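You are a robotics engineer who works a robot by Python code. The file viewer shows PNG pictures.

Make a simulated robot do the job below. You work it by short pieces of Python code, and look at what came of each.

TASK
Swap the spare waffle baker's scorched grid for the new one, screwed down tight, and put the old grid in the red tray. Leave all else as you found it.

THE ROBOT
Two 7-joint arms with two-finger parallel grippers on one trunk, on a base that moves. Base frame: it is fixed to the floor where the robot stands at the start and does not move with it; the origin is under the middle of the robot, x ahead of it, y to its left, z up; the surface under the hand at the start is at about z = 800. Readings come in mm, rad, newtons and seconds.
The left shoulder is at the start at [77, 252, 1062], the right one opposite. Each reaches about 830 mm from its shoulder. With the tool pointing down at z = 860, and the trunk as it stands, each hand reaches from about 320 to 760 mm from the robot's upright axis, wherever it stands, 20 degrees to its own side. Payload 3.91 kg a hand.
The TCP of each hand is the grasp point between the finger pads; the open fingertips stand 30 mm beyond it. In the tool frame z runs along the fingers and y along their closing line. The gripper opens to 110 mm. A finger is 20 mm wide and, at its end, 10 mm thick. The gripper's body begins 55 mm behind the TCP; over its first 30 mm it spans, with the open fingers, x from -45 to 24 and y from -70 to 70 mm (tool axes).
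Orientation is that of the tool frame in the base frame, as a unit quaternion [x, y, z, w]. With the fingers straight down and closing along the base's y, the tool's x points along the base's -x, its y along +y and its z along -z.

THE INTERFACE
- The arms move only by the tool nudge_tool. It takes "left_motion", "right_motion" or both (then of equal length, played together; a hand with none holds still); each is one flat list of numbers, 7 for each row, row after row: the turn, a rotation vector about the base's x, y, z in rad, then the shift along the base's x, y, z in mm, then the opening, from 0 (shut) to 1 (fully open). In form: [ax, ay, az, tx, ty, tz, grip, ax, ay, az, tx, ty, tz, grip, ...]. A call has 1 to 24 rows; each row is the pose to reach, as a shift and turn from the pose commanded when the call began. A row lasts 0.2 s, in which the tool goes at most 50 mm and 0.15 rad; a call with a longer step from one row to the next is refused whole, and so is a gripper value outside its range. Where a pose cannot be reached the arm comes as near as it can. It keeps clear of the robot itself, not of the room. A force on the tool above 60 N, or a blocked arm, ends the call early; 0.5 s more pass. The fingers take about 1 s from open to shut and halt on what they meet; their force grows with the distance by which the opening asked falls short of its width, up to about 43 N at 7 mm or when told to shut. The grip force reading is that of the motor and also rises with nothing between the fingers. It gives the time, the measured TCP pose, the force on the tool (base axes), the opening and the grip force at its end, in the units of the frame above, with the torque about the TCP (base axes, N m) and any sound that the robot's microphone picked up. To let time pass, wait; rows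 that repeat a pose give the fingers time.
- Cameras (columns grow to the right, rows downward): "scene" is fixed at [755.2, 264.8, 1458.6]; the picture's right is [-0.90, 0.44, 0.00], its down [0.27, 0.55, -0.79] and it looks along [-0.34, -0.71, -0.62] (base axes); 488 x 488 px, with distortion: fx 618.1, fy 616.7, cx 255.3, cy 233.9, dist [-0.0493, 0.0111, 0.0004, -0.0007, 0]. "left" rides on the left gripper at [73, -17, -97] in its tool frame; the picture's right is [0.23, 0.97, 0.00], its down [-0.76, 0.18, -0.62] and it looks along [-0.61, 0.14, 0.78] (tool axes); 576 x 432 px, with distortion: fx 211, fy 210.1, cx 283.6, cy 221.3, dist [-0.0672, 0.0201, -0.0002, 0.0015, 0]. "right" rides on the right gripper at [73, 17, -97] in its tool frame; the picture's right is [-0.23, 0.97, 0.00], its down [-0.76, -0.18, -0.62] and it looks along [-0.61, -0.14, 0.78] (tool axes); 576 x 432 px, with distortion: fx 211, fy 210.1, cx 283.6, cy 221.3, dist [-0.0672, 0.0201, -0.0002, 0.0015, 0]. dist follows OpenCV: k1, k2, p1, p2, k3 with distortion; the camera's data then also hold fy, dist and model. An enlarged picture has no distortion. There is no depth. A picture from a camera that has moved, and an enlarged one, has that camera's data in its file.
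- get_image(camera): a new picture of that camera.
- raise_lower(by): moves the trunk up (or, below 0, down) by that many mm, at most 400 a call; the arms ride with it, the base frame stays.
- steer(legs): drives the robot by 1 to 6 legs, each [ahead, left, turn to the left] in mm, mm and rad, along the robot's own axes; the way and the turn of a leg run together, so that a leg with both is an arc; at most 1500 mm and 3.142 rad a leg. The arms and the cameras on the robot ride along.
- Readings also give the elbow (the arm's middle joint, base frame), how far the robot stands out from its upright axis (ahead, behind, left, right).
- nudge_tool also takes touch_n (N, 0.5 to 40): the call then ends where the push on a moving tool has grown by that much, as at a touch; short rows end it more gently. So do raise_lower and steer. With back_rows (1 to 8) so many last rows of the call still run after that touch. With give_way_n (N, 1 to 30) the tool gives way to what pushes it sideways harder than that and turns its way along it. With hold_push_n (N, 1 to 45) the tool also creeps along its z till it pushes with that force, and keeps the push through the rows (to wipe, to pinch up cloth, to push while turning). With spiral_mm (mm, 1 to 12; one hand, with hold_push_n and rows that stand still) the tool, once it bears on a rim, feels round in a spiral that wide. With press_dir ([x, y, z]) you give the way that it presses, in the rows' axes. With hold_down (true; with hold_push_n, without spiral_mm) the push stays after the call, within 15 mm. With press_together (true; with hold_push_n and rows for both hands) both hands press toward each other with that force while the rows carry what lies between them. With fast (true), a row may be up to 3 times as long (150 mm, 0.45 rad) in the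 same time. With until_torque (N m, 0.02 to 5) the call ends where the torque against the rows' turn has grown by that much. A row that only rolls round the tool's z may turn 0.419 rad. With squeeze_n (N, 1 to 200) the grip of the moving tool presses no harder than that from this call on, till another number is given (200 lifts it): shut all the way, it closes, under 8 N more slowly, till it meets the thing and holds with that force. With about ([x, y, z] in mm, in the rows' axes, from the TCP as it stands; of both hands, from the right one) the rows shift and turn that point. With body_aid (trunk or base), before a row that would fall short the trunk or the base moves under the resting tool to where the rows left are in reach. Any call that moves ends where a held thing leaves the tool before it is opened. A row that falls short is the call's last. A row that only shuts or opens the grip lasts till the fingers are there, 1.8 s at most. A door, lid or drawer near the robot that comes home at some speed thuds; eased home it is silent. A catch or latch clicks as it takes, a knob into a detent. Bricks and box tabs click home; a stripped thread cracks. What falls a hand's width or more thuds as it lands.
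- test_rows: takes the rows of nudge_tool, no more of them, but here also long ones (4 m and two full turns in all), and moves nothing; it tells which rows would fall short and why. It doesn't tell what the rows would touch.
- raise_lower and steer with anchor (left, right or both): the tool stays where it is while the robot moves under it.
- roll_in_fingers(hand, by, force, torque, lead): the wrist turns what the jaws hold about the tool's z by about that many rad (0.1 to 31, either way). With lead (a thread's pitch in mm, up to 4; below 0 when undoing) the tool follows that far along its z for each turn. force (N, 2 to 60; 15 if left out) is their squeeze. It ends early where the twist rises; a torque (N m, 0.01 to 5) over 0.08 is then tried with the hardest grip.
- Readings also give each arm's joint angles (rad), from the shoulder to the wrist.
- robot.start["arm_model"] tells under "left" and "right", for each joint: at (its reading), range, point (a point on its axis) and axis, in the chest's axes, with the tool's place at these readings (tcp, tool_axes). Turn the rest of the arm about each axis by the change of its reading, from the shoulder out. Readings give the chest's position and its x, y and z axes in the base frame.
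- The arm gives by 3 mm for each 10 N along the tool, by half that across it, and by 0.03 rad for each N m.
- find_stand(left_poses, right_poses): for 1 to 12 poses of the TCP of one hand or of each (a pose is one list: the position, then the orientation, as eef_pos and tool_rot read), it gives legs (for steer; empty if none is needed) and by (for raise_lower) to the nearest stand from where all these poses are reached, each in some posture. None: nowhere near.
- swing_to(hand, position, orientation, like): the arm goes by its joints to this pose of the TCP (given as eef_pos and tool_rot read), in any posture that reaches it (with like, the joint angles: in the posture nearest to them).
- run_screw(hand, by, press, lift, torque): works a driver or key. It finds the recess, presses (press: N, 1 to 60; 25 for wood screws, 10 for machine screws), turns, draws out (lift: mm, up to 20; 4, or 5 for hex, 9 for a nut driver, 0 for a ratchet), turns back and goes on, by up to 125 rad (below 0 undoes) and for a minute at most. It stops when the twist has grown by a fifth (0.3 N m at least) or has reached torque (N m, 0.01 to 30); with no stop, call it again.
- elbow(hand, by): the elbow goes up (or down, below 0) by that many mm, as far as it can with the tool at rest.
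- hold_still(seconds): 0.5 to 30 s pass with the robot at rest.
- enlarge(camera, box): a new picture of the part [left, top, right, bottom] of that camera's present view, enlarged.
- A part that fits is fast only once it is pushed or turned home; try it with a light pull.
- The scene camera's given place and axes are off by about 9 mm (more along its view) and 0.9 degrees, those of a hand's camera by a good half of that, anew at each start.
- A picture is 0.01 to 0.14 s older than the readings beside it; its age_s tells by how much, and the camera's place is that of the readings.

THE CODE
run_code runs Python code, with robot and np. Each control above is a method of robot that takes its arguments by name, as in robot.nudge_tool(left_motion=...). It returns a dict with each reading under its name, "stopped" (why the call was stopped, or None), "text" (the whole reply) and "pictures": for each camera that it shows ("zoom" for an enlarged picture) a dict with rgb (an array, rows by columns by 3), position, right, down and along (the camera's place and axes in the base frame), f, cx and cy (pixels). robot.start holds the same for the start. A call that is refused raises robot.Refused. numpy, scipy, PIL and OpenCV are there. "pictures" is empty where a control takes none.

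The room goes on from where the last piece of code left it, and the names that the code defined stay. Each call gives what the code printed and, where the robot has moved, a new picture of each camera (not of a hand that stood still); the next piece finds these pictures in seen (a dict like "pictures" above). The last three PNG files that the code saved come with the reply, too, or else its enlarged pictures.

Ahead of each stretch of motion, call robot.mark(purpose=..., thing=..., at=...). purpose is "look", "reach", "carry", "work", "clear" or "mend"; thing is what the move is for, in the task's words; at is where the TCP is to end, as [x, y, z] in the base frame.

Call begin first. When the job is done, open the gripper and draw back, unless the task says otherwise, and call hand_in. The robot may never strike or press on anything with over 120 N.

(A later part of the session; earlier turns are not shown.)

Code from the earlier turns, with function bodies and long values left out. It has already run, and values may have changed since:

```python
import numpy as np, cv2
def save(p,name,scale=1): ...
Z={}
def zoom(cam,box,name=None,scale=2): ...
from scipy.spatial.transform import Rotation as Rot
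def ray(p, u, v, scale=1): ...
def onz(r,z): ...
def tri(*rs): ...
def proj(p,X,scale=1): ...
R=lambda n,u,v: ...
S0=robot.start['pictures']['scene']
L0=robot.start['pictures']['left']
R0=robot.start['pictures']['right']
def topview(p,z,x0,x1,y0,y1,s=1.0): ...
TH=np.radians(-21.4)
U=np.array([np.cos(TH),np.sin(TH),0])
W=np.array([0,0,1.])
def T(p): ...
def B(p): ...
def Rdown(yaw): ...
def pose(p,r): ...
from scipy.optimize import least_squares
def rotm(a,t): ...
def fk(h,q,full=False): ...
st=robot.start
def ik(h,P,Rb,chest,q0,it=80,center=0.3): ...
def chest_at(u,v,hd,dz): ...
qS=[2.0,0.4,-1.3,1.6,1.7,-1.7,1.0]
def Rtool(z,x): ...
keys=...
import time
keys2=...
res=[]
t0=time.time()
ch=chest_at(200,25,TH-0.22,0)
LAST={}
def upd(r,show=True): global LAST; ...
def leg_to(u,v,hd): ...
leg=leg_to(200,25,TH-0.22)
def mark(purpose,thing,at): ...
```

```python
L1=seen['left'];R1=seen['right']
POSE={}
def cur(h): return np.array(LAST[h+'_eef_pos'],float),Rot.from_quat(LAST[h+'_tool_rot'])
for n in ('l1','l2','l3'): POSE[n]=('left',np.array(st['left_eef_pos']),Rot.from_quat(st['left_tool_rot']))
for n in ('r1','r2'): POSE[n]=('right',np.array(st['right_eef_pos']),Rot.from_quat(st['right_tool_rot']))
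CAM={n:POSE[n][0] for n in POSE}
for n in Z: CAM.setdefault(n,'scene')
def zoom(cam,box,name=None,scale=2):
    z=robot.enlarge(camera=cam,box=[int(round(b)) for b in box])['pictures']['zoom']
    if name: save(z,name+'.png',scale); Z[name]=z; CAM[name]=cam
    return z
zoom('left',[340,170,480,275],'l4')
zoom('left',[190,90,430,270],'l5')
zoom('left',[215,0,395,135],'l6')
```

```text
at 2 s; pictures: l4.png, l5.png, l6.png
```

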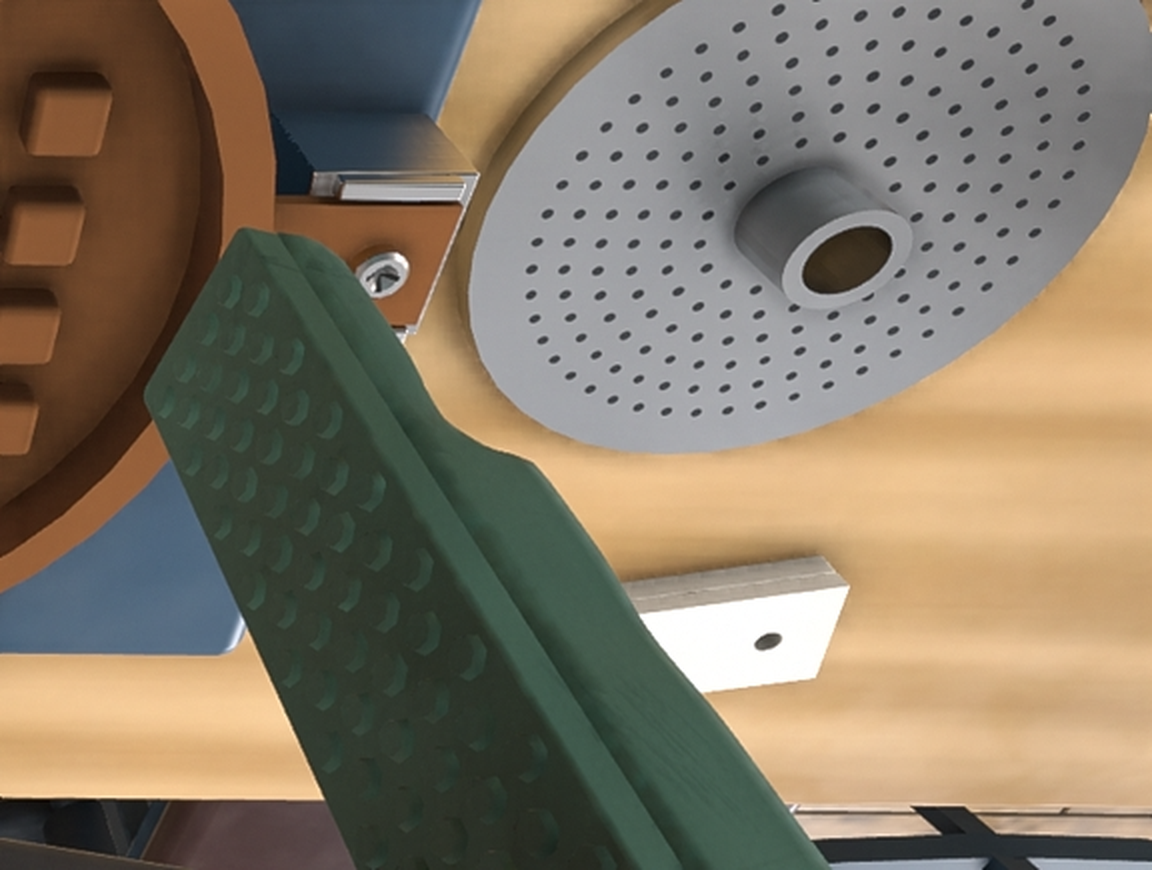

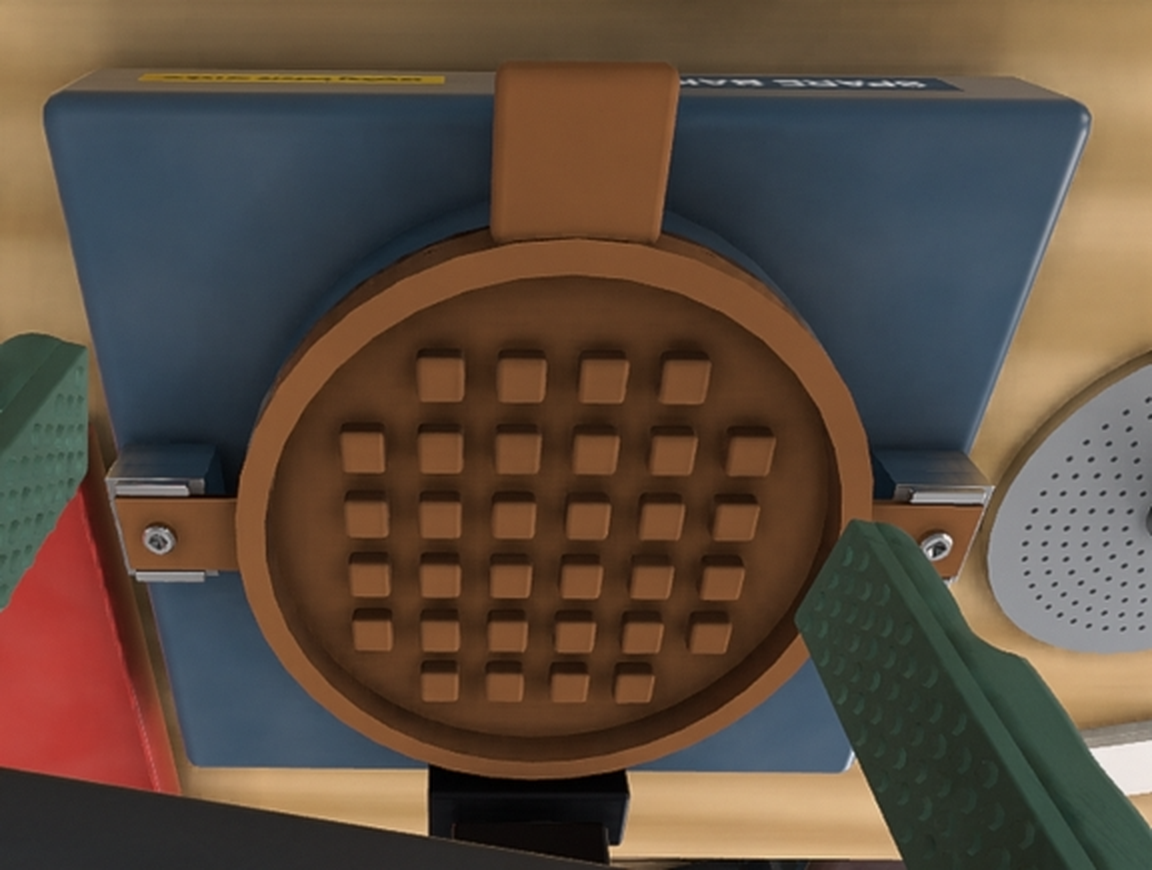

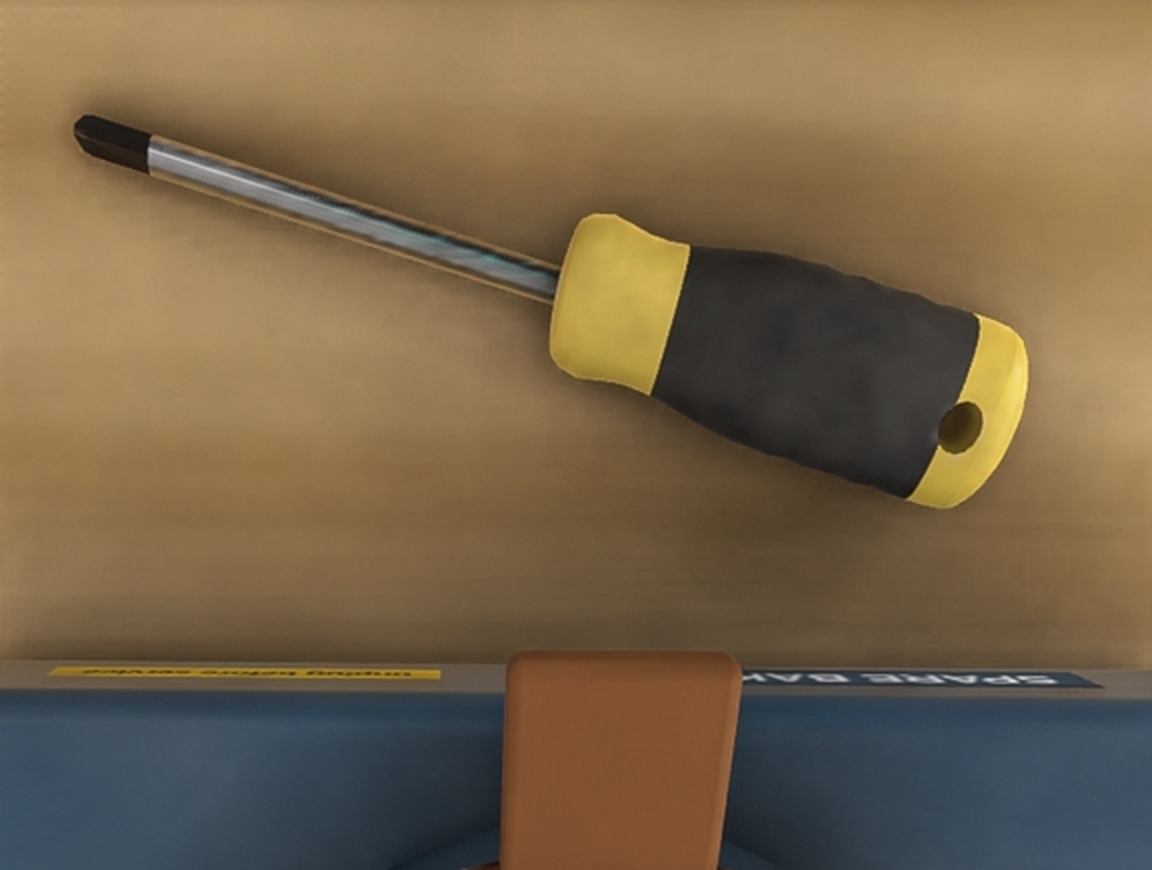

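```python
zoom('right',[416,160,576,280],'r3')
zoom('right',[260,105,420,225],'r4')
zoom('left',[120,80,260,230],'l7')
```

```text
at 2 s; pictures: r3.png, r4.png, l7.png
```

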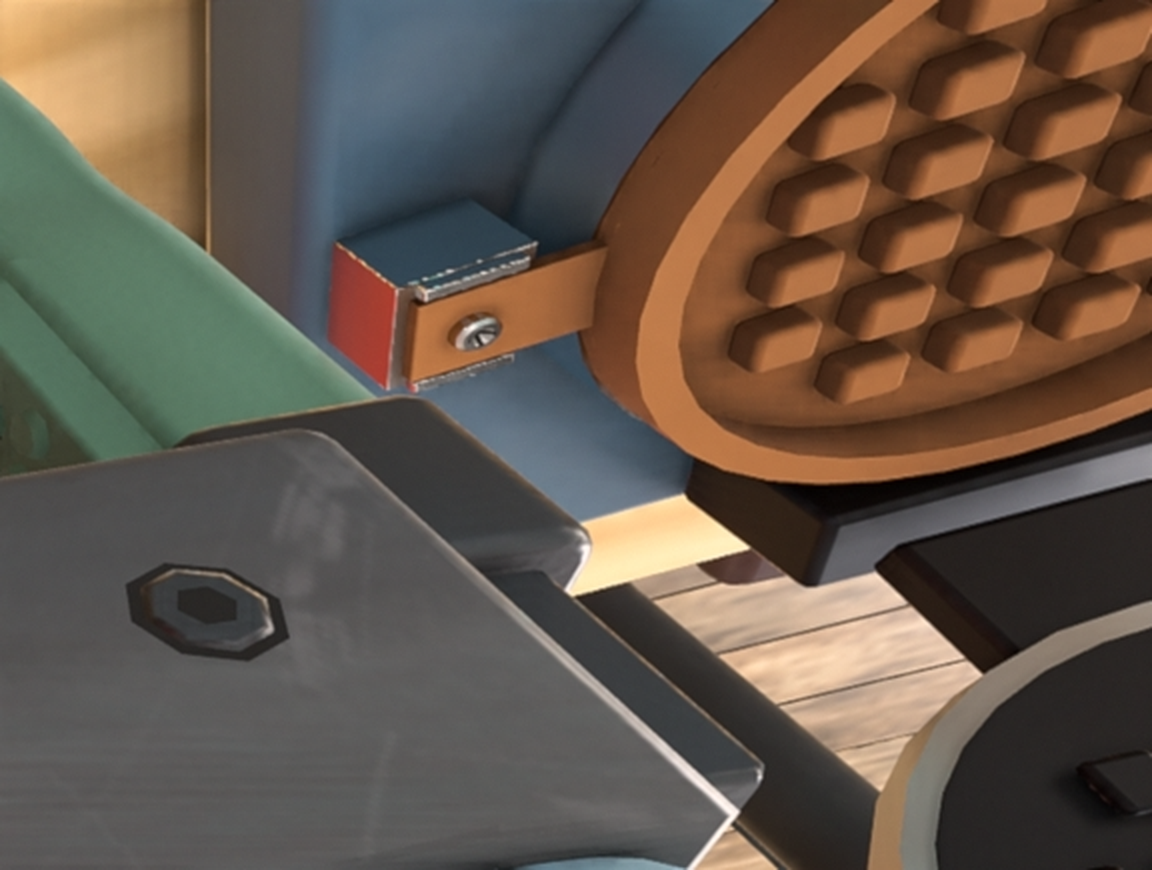

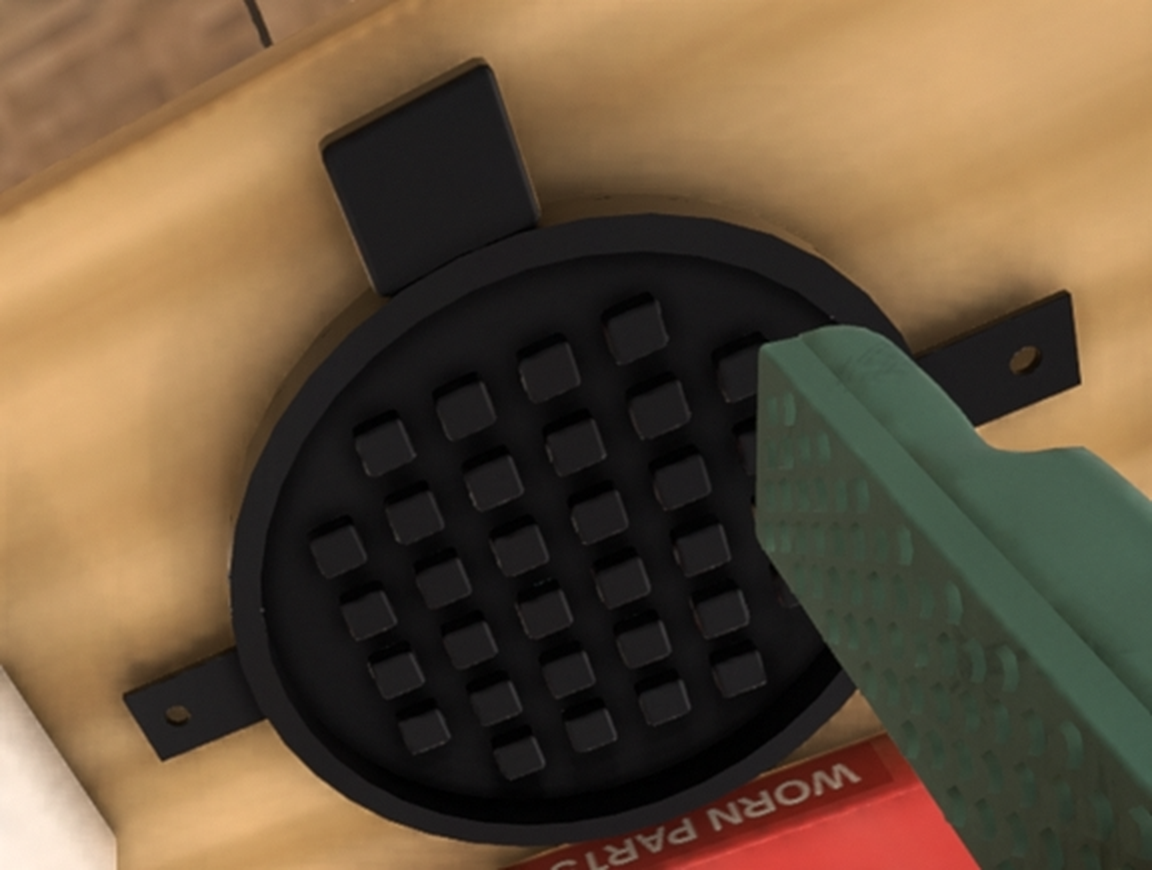

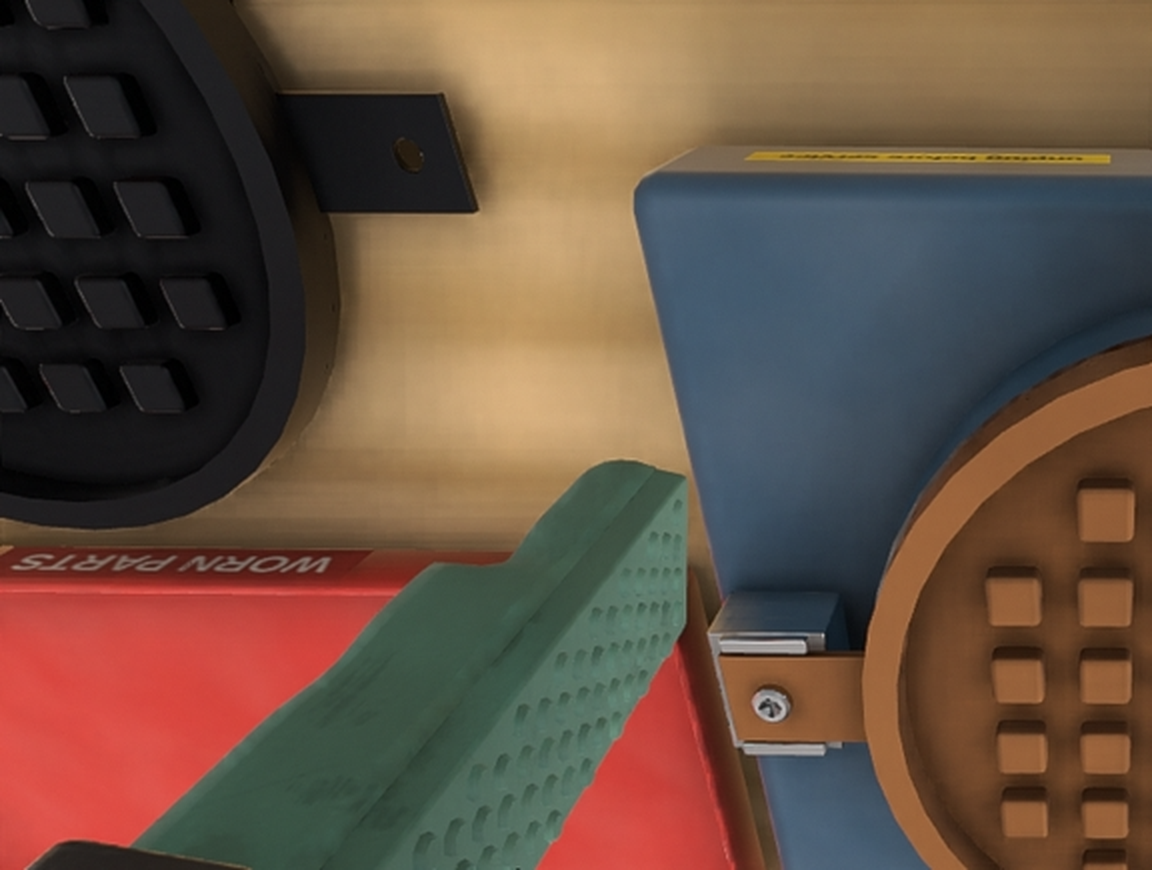

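```python
OBS=[]  # (image, point, u, v, sigma px in the saved 2x picture)
def ob(pt,*a,s=2.0):
    for n,u,v in a: OBS.append((n,pt,u,v,s))
ob('scrA',('sA',462,433),('sA2',473,477),('l4',383,277),('l5',936,547),s=1.5)
ob('scrB',('sB',455,420),('l3',19,121),('l7',768,708),('l5',157,540),('r3',481,333),s=1.5)
ob('nh1',('z2',457,716),('nE',485,549),('r2',873,548),('l7',409,155),('r4',1025,360),s=1.5)
ob('nh2',('z2',422,229),('r2',162,466),('r4',177,716),s=1.5)
ob('ne1',('nE',695,654),('l7',441,94),('r4',1071,293),('r2',910,517))
ob('ne2',('nE',288,677),('l7',475,211),('r4',1082,383),('r2',904,584))
ob('ne3',('z2',463,207),('r2',114,427),('r4',123,696))
ob('ne4',('z2',379,211),('r2',136,498),('r4',162,761))
ob('blk',('z3',593,143),('l1',338,112),('r1',499,149),('l6',150,154),s=5)
ob('hang',('z3',466,739),('l1',849,597),('l6',960,428),s=2.5)
ob('lab1',('l1',121,355),('r1',300,533),('l6',48,675),s=3)
ob('lab2',('l1',492,522),('r1',634,546),('l6',441,670),s=3)
ob('postA',('sA',663,613),('l4',479,175),s=2.5)
ob('postB',('sB',623,385),('l7',709,633),('r3',398,290),s=4)
ob('tray',('sL',606,64),('r2',162,754),s=5)
# finger tip corners in tool frame
FOBS=[('l4',(10,55,30),240,226),('l4',(-10,55,30),143,398),('l7',(10,-55,30),688,474),('l7',(-10,-55,30),688,625),
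      ('r1',(10,55,30),708,186),('r1',(-10,55,30),704,402),('r2',(10,-55,30),516,571),('r2',(-10,-55,30),580,692)]
for n in ('l4','l5','l6','l7'): POSE[n]=('left',)+cur('left')
for n in ('r3','r4'): POSE[n]=('right',)+cur('right')
def zoom(cam,box,name=None,scale=2):
    z=robot.enlarge(camera=cam,box=[int(round(b)) for b in box])['pictures']['zoom']
    if name:
        save(z,name+'.png',scale); Z[name]=z; CAM[name]=cam
        if cam!='scene': POSE[name]=(cam,)+cur(cam)
    return z
CAL={c:np.zeros(6) for c in ('scene','left','right')}
def corr(p,c):
    M=np.stack([p['right'],p['down'],p['along']],1)
    uu,_,vv=np.linalg.svd(M);M=uu@vv
    M2=M@Rot.from_rotvec(c[3:]).as_matrix()
    q={k:v for k,v in p.items()};q['position']=p['position']+M@c[:3];q['right'],q['down'],q['along']=M2.T
    return q
def CP(n): return corr(Z[n],CAL[CAM[n]])
R=lambda n,u,v:ray(CP(n),u,v,2)
PRIOR={}  # point -> (xyz, sigma xyz)
TOBS=[]   # (image, known base point, u, v, sigma mm)
def ba(verbose=True):
    global PTS
    names=sorted({o[1] for o in OBS});cams=list(CAL)
    X0=[tri(*[ray(Z[o[0]],o[2],o[3],2) for o in OBS if o[1]==n])[0] for n in names]
    key=lambda n:(CAM[n],)+tuple(np.round(Z[n]['position'],0))
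    views=sorted({key(o[0]) for o in OBS if CAM[o[0]]!='scene'})
    x0=np.r_[np.zeros(18),np.zeros(6*len(views)),np.ravel(X0)]
    sc=np.array([1,1,1,.002,.002,.002])
    def f(x,det=False):
        c={k:x[6*i:6*i+6]*sc for i,k in enumerate(cams)};vw={k:x[18+6*i:24+6*i]*sc for i,k in enumerate(views)}
        P=dict(zip(names,x[18+6*len(views):].reshape(-1,3)));r=[];cache={}
        for n,pt,u,v,s in OBS:
            if n not in cache: cache[n]=corr(Z[n],c[CAM[n]]+vw.get(key(n),0))
            r.append((proj(cache[n],P[pt],2)-[u,v])/s)
        for n,X,u,v in FOBS:
            _,p,rr=POSE[n];q=corr(Z[n],c[CAM[n]]);Xw=p+rr.apply(X)
            r.append((proj(q,Xw,2)-[u,v])/(2*q['f'])*((Xw-q['position'])@q['along'])/0.6)
        for n,Xw,u,v,s in TOBS:
            q=corr(Z[n],c[CAM[n]]);r.append((proj(q,Xw,2)-[u,v])/(2*q['f'])*((Xw-q['position'])@q['along'])/s)
        if det: return c,P,r
        for k in cams: r.append(c[k]/(np.array([5,5,8,.01,.01,.01]) if k=='scene' else np.array([3,3,4,.006,.006,.006])))
        for k in views: r.append(vw[k]/np.array([.4,.4,.4,.0015,.0015,.0015]))
        for k,(X,s) in PRIOR.items(): r.append((P[k]-X)/s)
        return np.concatenate(r)
    s=least_squares(f,x0,loss='soft_l1',f_scale=2.0)
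    c,PTS,r=f(s.x,True);CAL.update(c)
    cov=np.linalg.inv(s.jac.T@s.jac);sd=np.sqrt(np.diag(cov))[18+6*len(views):].reshape(-1,3)
    if verbose:
        for k in c:print(k,c[k][:3],np.degrees(c[k][3:]))
        for i,n in enumerate(names):print(n,T(PTS[n]),sd[i])
        print([(o[0],o[1],np.round(e,1).tolist()) for o,e in zip(OBS+FOBS+TOBS,r) if np.abs(e).max()>1.3])
ba()
print('white hole',T(onz(R('l4',767,641),815)),[T(onz(R('l4',*uv),815)) for uv in [(849,587),(815,678),(640,614)]],T(onz(R('l4',822,558),800)))
```

```text
scene [ 1.13  2.62 -5.17] [ 0.15 -0.41 -0.01]
left [-5.82  1.87  6.72] [ 0.28  0.06 -0.47]
right [-1.62  4.29  2.52] [-0.34  0.09  0.33]
blk [ 507.94 -147.83  805.02] [1.25 0.97 1.94]
hang [550.13  21.5  829.39] [1.31 0.9  1.65]
lab1 [ 597.29 -177.33  837.44] [1.24 0.93 1.74]
lab2 [596.42 -87.23 826.  ] [1.33 0.86 1.75]
ne1 [ 587.54 -261.61  810.01] [1.2  0.95 1.63]
ne2 [ 615.13 -261.19  810.12] [1.24 1.   1.65]
ne3 [ 590.56 -542.84  809.21] [1.3  2.07 2.5 ]
ne4 [ 618.4  -543.17  809.04] [1.37 2.13 2.49]
nh1 [ 601.4  -274.36  809.8 ] [1.22 0.97 1.64]
nh2 [ 604.5  -530.82  808.85] [1.3  1.95 2.38]
postA [701.91  91.79 883.1 ] [1.68 1.15 1.37]
postB [ 704.17 -195.76  881.68] [1.4  1.17 1.61]
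scrA [720.93  76.03 891.1 ] [1.68 1.08 1.31]
scrB [ 722.48 -180.43  889.75] [1.39 1.05 1.5 ]
tray [ 723.23 -552.01  829.31] [2.52 4.63 4.4 ]
[('r3', 'scrB', [-0.0, 1.5]), ('r2', 'ne1', [0.2, 1.4])]
white hole [897.28 278.13 815.  ] [array([874.74, 291.48, 815.  ]), array([912.99, 300.23, 815.  ]), array([886.62, 235.48, 815.  ])] [877.15 293.84 800.  ]
at 2 s; pictures: none, as the robot has not moved
```

```python
def closest_on_axis(r,P,d):
    o,e=r;A=np.stack([d,-e],1);s=np.linalg.lstsq(A,o-P,rcond=None)[0]
    return s[0],float(np.cross(d,e)@(o-P)/np.linalg.norm(np.cross(d,e)))
P0=PTS['blk'];P1=PTS['hang']-W*14.3;ax=(P1-P0)/np.linalg.norm(P1-P0);print(T(ax))
for nm,n,uv in [('tip','l6',(74,128)),('tip','z3',(598,98)),('tip','l1',(279,61)),('shaft','l6',(556,284)),('collar','l6',(605,213)),('collar','l6',(570,377)),('neck','l6',(690,245)),('neck','l6',(651,395)),('mid','l6',(800,258)),('mid','l6',(755,450)),('rear','l6',(978,315)),('rear','l6',(907,497)),('butt','l6',(1015,425)),
   ('rear','z3',(385,800)),('rear','z3',(577,810)),('butt','z3',(478,898)),('shaft','z3',(547,408)),('rear','l1',(893,540)),('rear','l1',(832,606)),('butt','l1',(906,607))]:
    print(nm,n,np.round(closest_on_axis(R(n,*uv),P0,ax),1))
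from scipy.spatial.transform import Slerp
from scipy.interpolate import PchipInterpolator
GRIP={'left':1.0,'right':1.0}
def chest(): return np.array(LAST['chest position']),np.array(LAST['chest axes']).T
def dense(h,wps,start=None):
    p0,r0=start or cur(h);ps=[p0]+[np.array(w[0],float) for w in wps];rs=[r0]
    for w in wps: rs.append(w[1] if w[1] is not None else rs[-1])
    gs=[GRIP[h]]
    for w in wps: gs.append(w[2] if len(w)>2 and w[2] is not None else gs[-1])
    L=[max(np.linalg.norm(ps[i+1]-ps[i])/50,(rs[i+1]*rs[i].inv()).magnitude()/0.15,1e-3) for i in range(len(wps))]
    s=np.r_[0,np.cumsum(L)]
    fp=PchipInterpolator(s,np.array([T(p) for p in ps]));fr=Slerp(s,Rot.concatenate(rs))
    return s[-1],(lambda t:(B(fp(min(t,1)*s[-1])),fr(min(t,1)*s[-1]),float(np.interp(t*s[-1],s,gs)))),(p0,r0)
def ease(n):
    k=min(3,max(1,n//3));v=np.ones(n)
    for i in range(k): v[i]=min(v[i],(i+1)/(k+1));v[n-1-i]=min(v[n-1-i],(i+1)/(k+1))
    return np.cumsum(v)/v.sum()
def plan(speed=0.8,n=None,starts={},**hw):
    D={h:dense(h,w,starts.get(h)) for h,w in hw.items()}
    N=n or 2
    while True:
        out={};ok=True;poses={}
        for h,(L,f,(p0,r0)) in D.items():
            ps=[f(t) for t in ease(N)];poses[h]=ps;pp,rp=p0,r0;rows=[]
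            for p,r,g in ps:
                if np.linalg.norm(p-pp)>50*speed or (r*rp.inv()).magnitude()>0.15*min(0.97,speed*1.2): ok=False
                pp,rp=p,r;rows+=list((r*r0.inv()).as_rotvec())+list(p-p0)+[min(1,max(0,g))]
            out[h+'_motion']=[float(x) for x in rows]
        if ok: return out,poses
        N+=1
        if N>24: raise ValueError('too long')
def check(pl,test=True):
    out,poses=pl
    for h,ps in poses.items():
        q=LAST[h+'_joint angles'];ms=[];es=[]
        for p,r,g in ps:
            q,e,m,el=ik(h,p,r,chest(),q,it=25);ms.append(m);es.append(e)
        print(h,len(ps),'rows; margin',round(min(ms),2),'err',round(max(es),1),q,T(el))
    if test: print(robot.test_rows(**out)['text'])
def brief(r):
    print('t',r['t'],'stopped:',r['stopped'])
    for h in ('left','right'):
        p,rr=cur(h);print(h,'T',T(p),'z',T(rr.apply([0,0,1])).round(3).tolist(),'x',T(rr.apply([1,0,0])).round(3).tolist(),'F',T(LAST[h+'_force']),'M',T(LAST[h+'_ft_torque']),'w',LAST[h+'_grip_width'],'gf',LAST[h+'_grip_force'],'q',np.array(LAST[h+'_joint angles']))
    for l in r['text'].split('\n'):
        if not l.startswith(('left_','right_','t:','trunk','robot x','stands','chest')): print('  >',l)
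def run(pl,**kw):
    out,poses=pl
    r=upd(robot.nudge_tool(**out,**kw),False)
    for h,ps in poses.items(): GRIP[h]=ps[-1][2]
    brief(r);return r
def go(speed=0.8,n=None,left=None,right=None,starts={},**kw):
    hw={h:w for h,w in (('left',left),('right',right)) if w}
    return run(plan(speed,n,starts,**hw),**kw)
```

```text
[0.24 0.97 0.06]
tip l6 [-15.7  -0.3]
tip z3 [-14.1  -0.7]
tip l1 [-14.8  -0.2]
shaft l6 [86.2  1.4]
collar l6 [92.5 14.3]
collar l6 [ 93.8 -12.4]
neck l6 [111.1  14. ]
neck l6 [111.9 -10.8]
mid l6 [133.6  17.7]
mid l6 [137.6 -14. ]
rear l6 [172.9  18.7]
rear l6 [173.9 -13.3]
butt l6 [190.2   4.3]
rear z3 [180.5 -13.3]
rear z3 [174.   19.5]
butt z3 [196.9   5.5]
shaft z3 [78.1  1.2]
rear l1 [172.   18.3]
rear l1 [172.8 -14.4]
butt l1 [189.8   3.3]
at 2 s; pictures: none, as the robot has not moved
```

```python
D0=PTS['blk'].copy();DAX=B([547.5,22.1,815])-D0;DAX/=np.linalg.norm(DAX)   # tip -> butt
dh=-DAX*[1,1,0];dh/=np.linalg.norm(dh)
def tiltframe(deg):
    a=np.radians(deg);return dh*np.cos(a)-W*np.sin(a), -dh*np.sin(a)-W*np.cos(a)
d,zr=tiltframe(3.3);Rpick=Rtool(zr,d);Gp=D0+38*DAX;Ppick=Gp-25*zr;print(T(Gp),T(Ppick))
dH,zH=tiltframe(45);GH=B([560,-130,1000]);RHr=Rtool(zH,dH);RHl=Rtool(dH,zH)
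PHr=GH-25*zH;PHl=GH-112*dH
for h,p,rr in (('right',PHr,RHr),('left',PHl,RHl),('left',PHl-120*dH,RHl),('right',Ppick,Rpick)):
    q,e,m,el=ik(h,p,rr,chest(),qS);print(h,T(p),q,round(e,1),round(m,2),T(el))
pl=plan(left=[(PHl-120*dH,RHl,0.55)],right=[(Ppick+W*85,Rpick,0.35)])
check(pl)
qa=np.array(LAST['right_joint angles']);qb=ik('right',Ppick+W*85,Rpick,chest(),qS)[0];C,CA=chest()
for t in np.linspace(0,1,7):
    p,Rt,pts,_=fk('right',qa+(qb-qa)*t,True);print(T(C+CA@p),T(CA@Rt[:,2]),T(C+CA@pts[3]))
```

```text
[ 516.54 -110.88  807.19] [ 516.21 -112.28  832.15]
right [ 555.99 -147.22 1017.68] [ 1.86  0.88 -0.92  2.28  1.87 -1.24 -0.18] 0.0 0.23 [ 387.37 -518.58 1016.78]
left [ 577.96  -52.87 1079.2 ] [ 2.08  0.55 -0.98  2.13  1.8  -1.28  0.05] 0.0 0.39 [ 655.57  341.95 1060.65]
left [ 597.2    29.78 1164.05] [ 2.18  0.7  -0.8   2.02  2.08 -1.47 -0.06] 0.0 0.49 [ 636.25  392.66 1095.03]
right [ 516.21 -112.28  832.15] [ 2.12  0.49 -1.7   2.31  1.46 -1.42  0.25] 0.0 0.21 [ 490.63 -428.95 1054.33]
left 15 rows; margin 0.3 err 0.0 [ 2.18  0.7  -0.81  2.02  2.08 -1.46 -0.06] [ 636.03  393.06 1095.48]
right 15 rows; margin 0.0 err 46.0 [-0.69  2.57  1.43  2.31  1.78 -1.34  0.21] [ 460.66 -447.45 1149.27]
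right hand would fall short: row 14, 15 (row 14: joint 2 at its end (1 is at the shoulder); short by 18.0 mm and 0.07 rad; another posture of the arm reaches the last pose; with body_aid the robot looks for a place from which the rows are in reach)
[ 428.43 -446.51 1101.36] [ 0. -0. -1.] [ 148.52 -531.19 1193.04]
[ 443.47 -446.69 1041.52] [ 0.07  0.19 -0.98] [ 152.99 -555.75 1113.36]
[ 480.68 -403.5   993.3 ] [ 0.09  0.35 -0.93] [ 198.03 -565.73 1047.07]
[ 519.53 -326.93  967.18] [ 0.05  0.43 -0.9 ] [ 272.1  -558.83 1010.63]
[ 539.3  -236.34  956.15] [-0.    0.41 -0.91] [ 356.96 -533.6  1012.29]
[ 533.94 -156.79  943.2 ] [-0.03  0.28 -0.96] [ 433.07 -490.05 1050.17]
[ 516.21 -112.31  917.16] [ 0.01  0.06 -1.  ] [ 484.75 -430.09 1113.69]
at 2 s; pictures: scene
```

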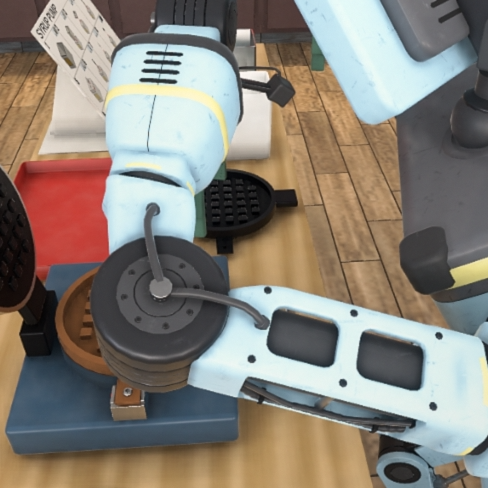

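```python
def camat(h,p,r):
    ref=Z['l4'] if h=='left' else Z['r3'];_,p0,r0=POSE['l4' if h=='left' else 'r3'];base=dict(L0 if h=='left' else R0)
    dr=r*r0.inv();base['position']=p+dr.apply(ref['position']-p0)
    for k in ('right','down','along'): base[k]=dr.apply(ref[k])
    return corr(base,CAL[h])
pl=plan(left=[(PHl-120*dH,RHl,0.55)])
for p,r,g in pl[1]['left']:
    c=camat('left',p,r);print(T(p),round(g,2),proj(c,B([897,278,815])),proj(c,B([905,215,815])))
```

```text
[ 619.16  -79.11 1068.83] 0.99 [441.6  244.43] [414.15 247.03]
[ 618.23  -74.48 1072.88] 0.97 [455.73 236.7 ] [426.38 240.02]
[ 616.83  -67.53 1078.96] 0.94 [478.66 223.92] [445.75 228.61]
[ 614.96  -58.26 1087.06] 0.91 [514.04 203.86] [474.19 211.21]
[ 613.09  -48.99 1095.16] 0.87 [559.54 178.33] [507.3 190.3]
[ 611.22  -39.72 1103.27] 0.83 [629.77 141.45] [549.13 163.73]
[ 609.35  -30.46 1111.37] 0.79 [782.96  69.7 ] [611.39 125.83]
[ 607.48  -21.19 1119.48] 0.76 [1344.13 -178.96] [738.25  55.43]
[ 605.61  -11.92 1127.58] 0.72 [ 5315.76 -2068.67] [1156.46 -163.17]
[ 603.74   -2.66 1135.68] 0.68 [ 89480.7 -47891.9] [ 3679.93 -1549.3 ]
[ 601.87    6.61 1143.79] 0.64 [ 1.63e+08 -1.03e+08] [ 41534.34 -24961.66]
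[ 600.     15.88 1151.89] 0.61 [-1682457.87  1254910.47] [ 8801950.34 -6268000.9 ]
[ 598.6    22.83 1157.97] 0.58 [-41839.12  35831.74] [-6.30e+08  5.04e+08]
[ 597.67   27.46 1162.02] 0.56 [-8910.6   8706.48] [-1708260.79  1482379.63]
[ 597.2    29.78 1164.05] 0.55 [-4700.23  5034.79] [-377542.05  341761.25]
at 2 s; pictures: none, as the robot has not moved
```

```python
p0,r0=cur('left');Ppre=PHl-120*dH
mark('reach','screwdriver',Ppre)
rm=Slerp([0,1],Rot.concatenate([r0,RHl]))(0.2)
go(left=[(p0+0.3*(Ppre-p0),rm,0.55)])
c=proj(camat('left',*cur('left')),B([900,250,815]));print(c)
zoom('left',[c[0]-48,c[1]-36,c[0]+48,c[1]+36],'l8')
go(left=[(Ppre,RHl,0.55)])
Phov=Ppick-110*zr
qb=ik('right',Phov,Rpick,chest(),qS)[0]
mark('reach','screwdriver',Ppick)
r=upd(robot.swing_to(hand='right',position=[float(x) for x in Phov],orientation=[float(x) for x in Rpick.as_quat()],like=[float(x) for x in qb]),False);brief(r)
zoom('right',[150,40,430,250],'r5')
```

```text
t 3.6 stopped: None
left T [ 613.64  -46.4  1097.1 ] z [0.068, -0.157, -0.985] x [-0.86, 0.491, -0.138] F [ 0.24 -0.34  0.4 ] M [ 0.01 -0.01 -0.02] w 60.9 gf 0.0 q [ 2.44  0.32 -1.23  1.81  1.87 -1.77  1.28]
right T [ 429.95 -448.12 1102.  ] z [0.002, 0.0, -1.0] x [-0.975, 0.221, -0.002] F [ 0.04 -0.09  0.  ] M [-0.04 -0.01 -0.01] w 110.0 gf 0.1 q [ 0.81  1.94  0.3   2.08  2.18 -1.84  0.6 ]
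  > left joints allow a turn about the tool's z of: [4.363, -1.92]
[482.31 206.32]
t 6.4 stopped: None
left T [ 596.56   28.43 1163.4 ] z [-0.158, -0.692, -0.705] x [0.153, 0.688, -0.71] F [-1.04 -0.62 -0.1 ] M [-0.   -0.02 -0.01] w 60.9 gf 0.0 q [ 2.11  0.65 -0.7   2.03  2.03 -1.53 -0.01]
right T [ 429.95 -448.12 1102.1 ] z [0.002, 0.0, -1.0] x [-0.975, 0.221, -0.002] F [-0.17 -0.39  0.2 ] M [ 0.   -0.03  0.02] w 110.0 gf 0.0 q [ 0.81  1.94  0.3   2.08  2.18 -1.84  0.6 ]
  > left joints allow a turn about the tool's z of: [3.142, -3.491]
t 10.5 stopped: None
left T [ 596.63   28.24 1163.4 ] z [-0.159, -0.691, -0.705] x [0.151, 0.689, -0.709] F [0.71 0.92 0.1 ] M [-0.03  0.01 -0.04] w 60.9 gf 0.0 q [ 2.11  0.64 -0.7   2.03  2.03 -1.54 -0.01]
right T [ 515.72 -119.68  942.3 ] z [0.016, 0.058, -0.998] x [-0.229, -0.972, -0.06] F [-0.38 -0.68  0.2 ] M [-0.01 -0.   -0.02] w 110.0 gf 0.0 q [ 2.36  0.52 -1.53  2.3   1.8  -1.5   0.22]
at 10 s; pictures: scene, right, left, l8.png, r5.png
```

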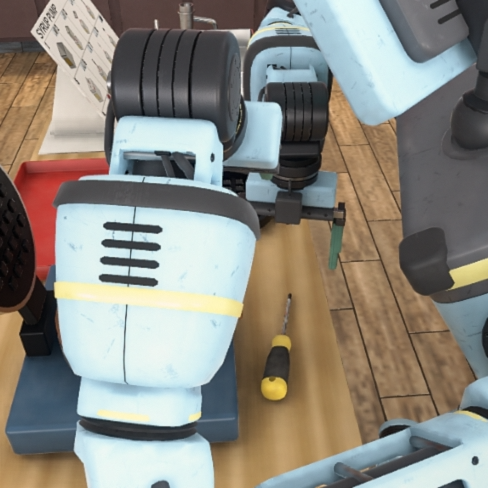

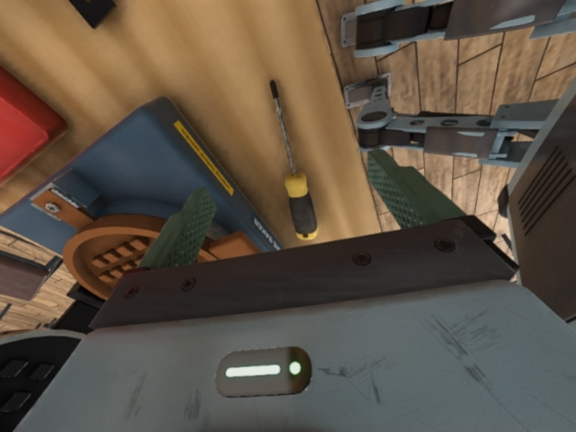

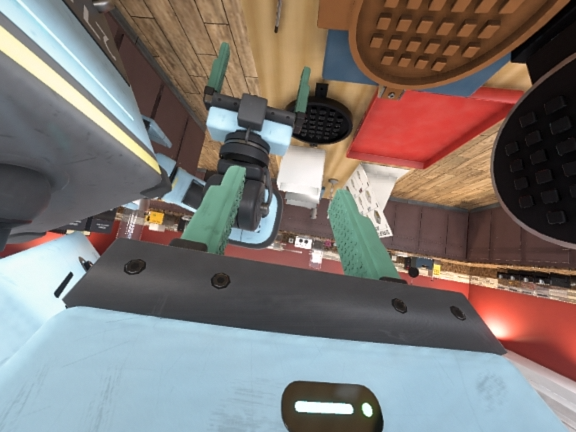

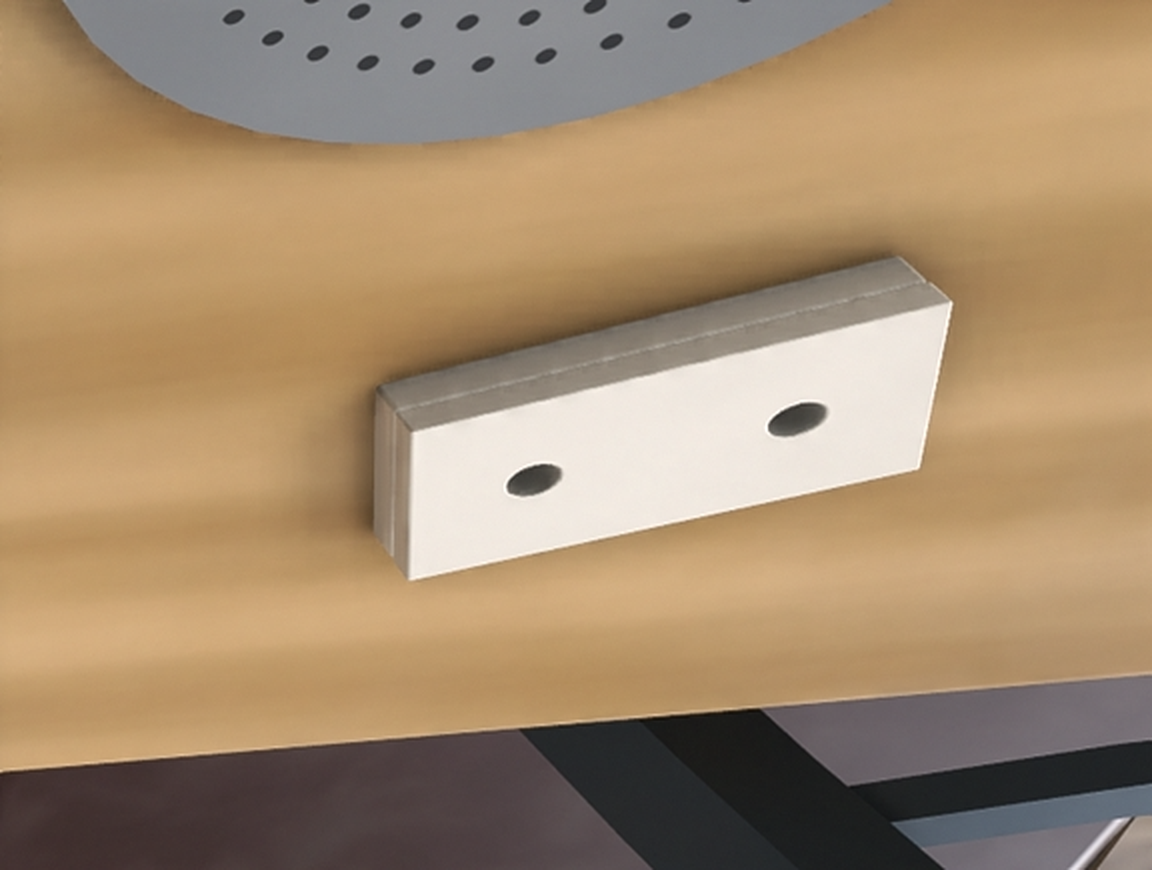

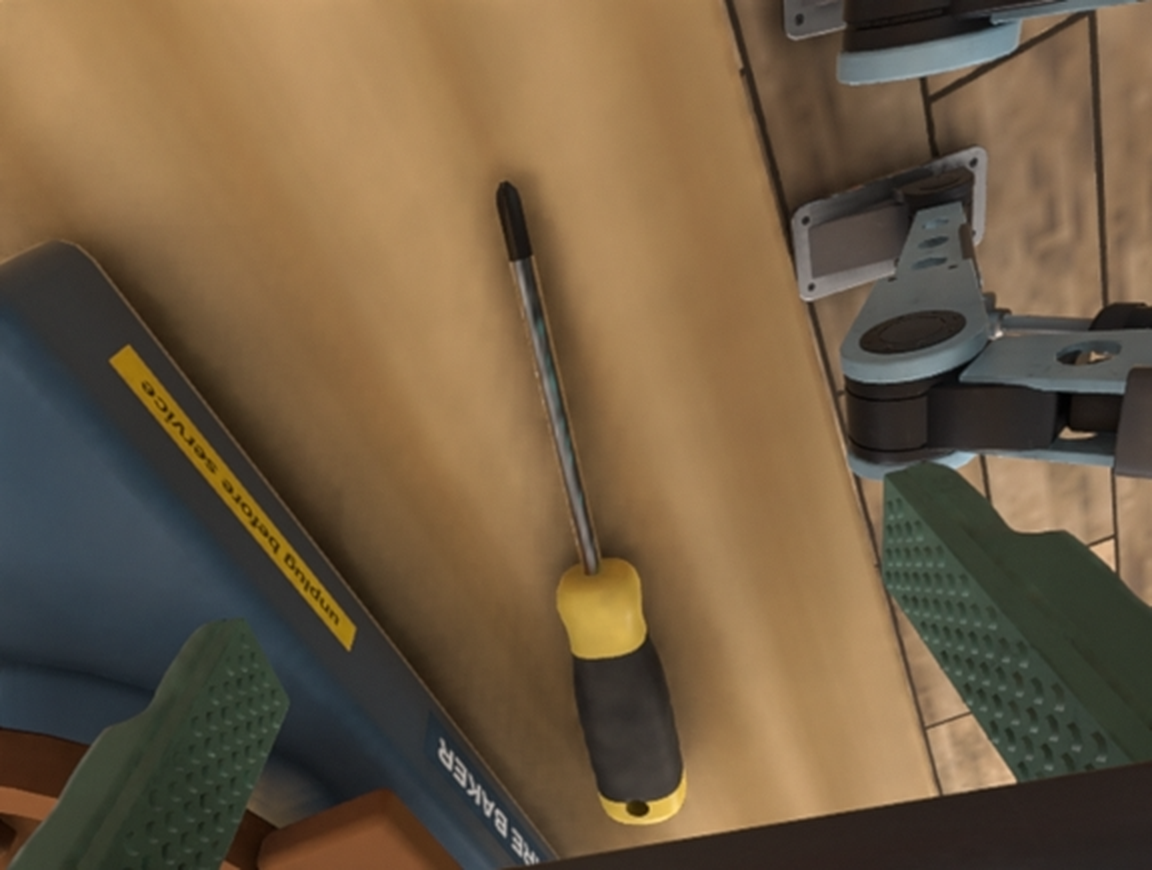

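```python
ob('blk',('r5',521,259),s=5);ob('hang',('r5',638,807),s=2.5);ob('lab1',('r5',109,359),s=3);ob('lab2',('r5',357,628),s=3)
ob('bh2',('l4',767,641),('l8',797,418),s=2);ob('bc1',('l4',850,586),('l8',952,302),s=2.5);ob('bc2',('l4',816,679),('l8',919,469),s=2.5);ob('bc1low',('l4',822,557),('l8',900,255),s=3)
PRIOR['bc1low']=(np.array([0,0,800.]),np.array([1e5,1e5,1.5]))
zoom('right',[20,160,120,235],'r6')
ba()
for nm,n,uv in [('tip','r5',(506,180)),('blk','r5',(521,259)),('shaft','r5',(557,415)),('shaft','r5',(590,560)),('rear','r5',(596,780)),('rear','r5',(685,770))]:
    print(nm,np.round(closest_on_axis(R(n,*uv),D0,DAX),1))
for z in (812,816): print([T(onz(R('l8',*uv),z)) for uv in [(534,480),(797,418),(952,302),(413,431)]])
print([T(onz(R('l8',*uv),800)) for uv in [(900,255),(379,387)]])
```

```text
scene [ 0.79  3.71 -6.04] [ 0.21 -0.38 -0.06]
left [-5.83  2.07  6.87] [ 0.4   0.07 -0.5 ]
right [-1.52  4.45  2.28] [-0.32  0.02  0.28]
bc1 [873.11 290.99 814.82] [6.26 3.17 4.96]
bc1low [874.59 292.36 800.1 ] [3.12 2.07 1.48]
bc2 [911.33 299.58 815.13] [7.15 3.25 5.18]
bh2 [897.86 279.62 812.78] [6.21 2.87 4.67]
blk [ 507.56 -148.02  804.92] [0.85 0.74 1.78]
hang [549.73  21.29 828.53] [0.97 0.77 1.4 ]
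lab1 [ 596.96 -177.62  837.06] [0.92 0.7  1.63]
lab2 [596.07 -87.48 825.49] [1.   0.67 1.57]
ne1 [ 587.23 -261.98  809.72] [0.87 0.78 1.54]
ne2 [ 614.85 -261.55  809.8 ] [0.91 0.82 1.57]
ne3 [ 590.26 -543.35  809.34] [1.11 1.87 2.36]
ne4 [ 618.12 -543.69  809.13] [1.18 1.92 2.36]
nh1 [ 601.11 -274.73  809.52] [0.89 0.79 1.55]
nh2 [ 604.21 -531.33  808.94] [1.1  1.75 2.24]
postA [701.84  91.86 882.28] [1.41 1.03 1.26]
postB [ 704.09 -196.03  881.22] [1.16 1.04 1.55]
scrA [720.9   76.08 890.28] [1.41 0.96 1.19]
scrB [ 722.44 -180.67  889.25] [1.14 0.91 1.44]
tray [ 723.12 -552.59  829.28] [2.39 4.52 4.35]
[('r3', 'scrB', [-0.0, 1.6]), ('r2', 'ne1', [0.1, 1.4])]
tip [-16.4   1.2]
blk [-0.2  0.5]
shaft [37.8  0.6]
shaft [81.8  0.6]
rear [167.6 -15.5]
rear [172.1  17.4]
[array([907.46, 245.12, 812.  ]), array([899.22, 280.2 , 812.  ]), array([876.32, 293.34, 812.  ]), array([891.74, 223.25, 812.  ])]
[array([903.46, 242.28, 816.  ]), array([895.3 , 276.99, 816.  ]), array([872.65, 289.98, 816.  ]), array([887.9 , 220.65, 816.  ])]
[array([875.1, 292.3, 800. ]), array([891.14, 222.98, 800.  ])]
at 10 s; pictures: r6.png
```

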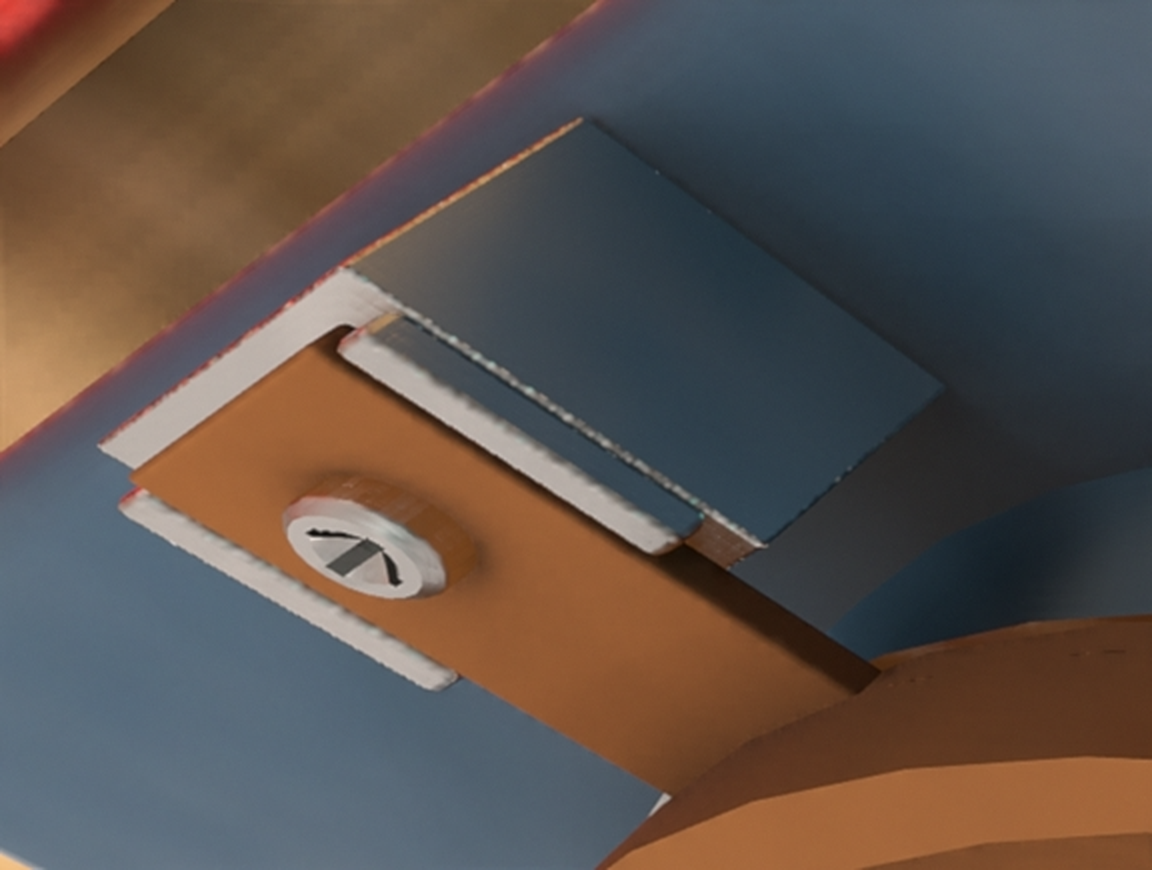

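```python
ob('scrB',('r6',355,557),s=3);ob('postB',('r6',345,266),s=4)
Ppick=Ppick-0.5*U
mark('reach','screwdriver',Ppick)
go(speed=0.45,right=[(Ppick-55*zr,Rpick,0.25),(Ppick-10*zr,Rpick,0.25)])
r=go(speed=0.1,right=[(Ppick,Rpick,0.25)],touch_n=4)
zoom('right',[200,100,400,250],'r7')
```

```text
t 12.1 stopped: None
left T [ 596.72   28.28 1163.  ] z [-0.158, -0.693, -0.704] x [0.151, 0.687, -0.711] F [0.41 0.05 0.2 ] M [ 0.04 -0.02 -0.05] w 60.9 gf 0.0 q [ 2.1   0.65 -0.7   2.03  2.03 -1.53 -0.01]
right T [ 515.01 -113.19  841.  ] z [0.013, 0.055, -0.998] x [-0.219, -0.974, -0.056] F [ 0.67 -0.06 -0.3 ] M [ 0.04 -0.   -0.01] w 27.7 gf 0.0 q [ 2.17  0.49 -1.72  2.31  1.49 -1.4   0.26]
  > right joints allow a turn about the tool's z of: [2.793, -3.142]
t 12.9 stopped: None
left T [ 596.69   28.37 1163.3 ] z [-0.163, -0.69, -0.705] x [0.154, 0.688, -0.709] F [-0.33  0.3   0.9 ] M [-0.04 -0.01  0.02] w 60.9 gf 0.1 q [ 2.1   0.65 -0.7   2.03  2.03 -1.53 -0.01]
right T [ 514.94 -109.46  833.4 ] z [0.013, 0.055, -0.998] x [-0.229, -0.972, -0.056] F [-0.3   0.21 -0.7 ] M [ 0.01 -0.02  0.01] w 27.7 gf 0.1 q [ 2.15  0.48 -1.74  2.31  1.46 -1.39  0.27]
  > right joints allow a turn about the tool's z of: [2.793, -3.142]
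at 13 s; pictures: scene, right, r7.png
```

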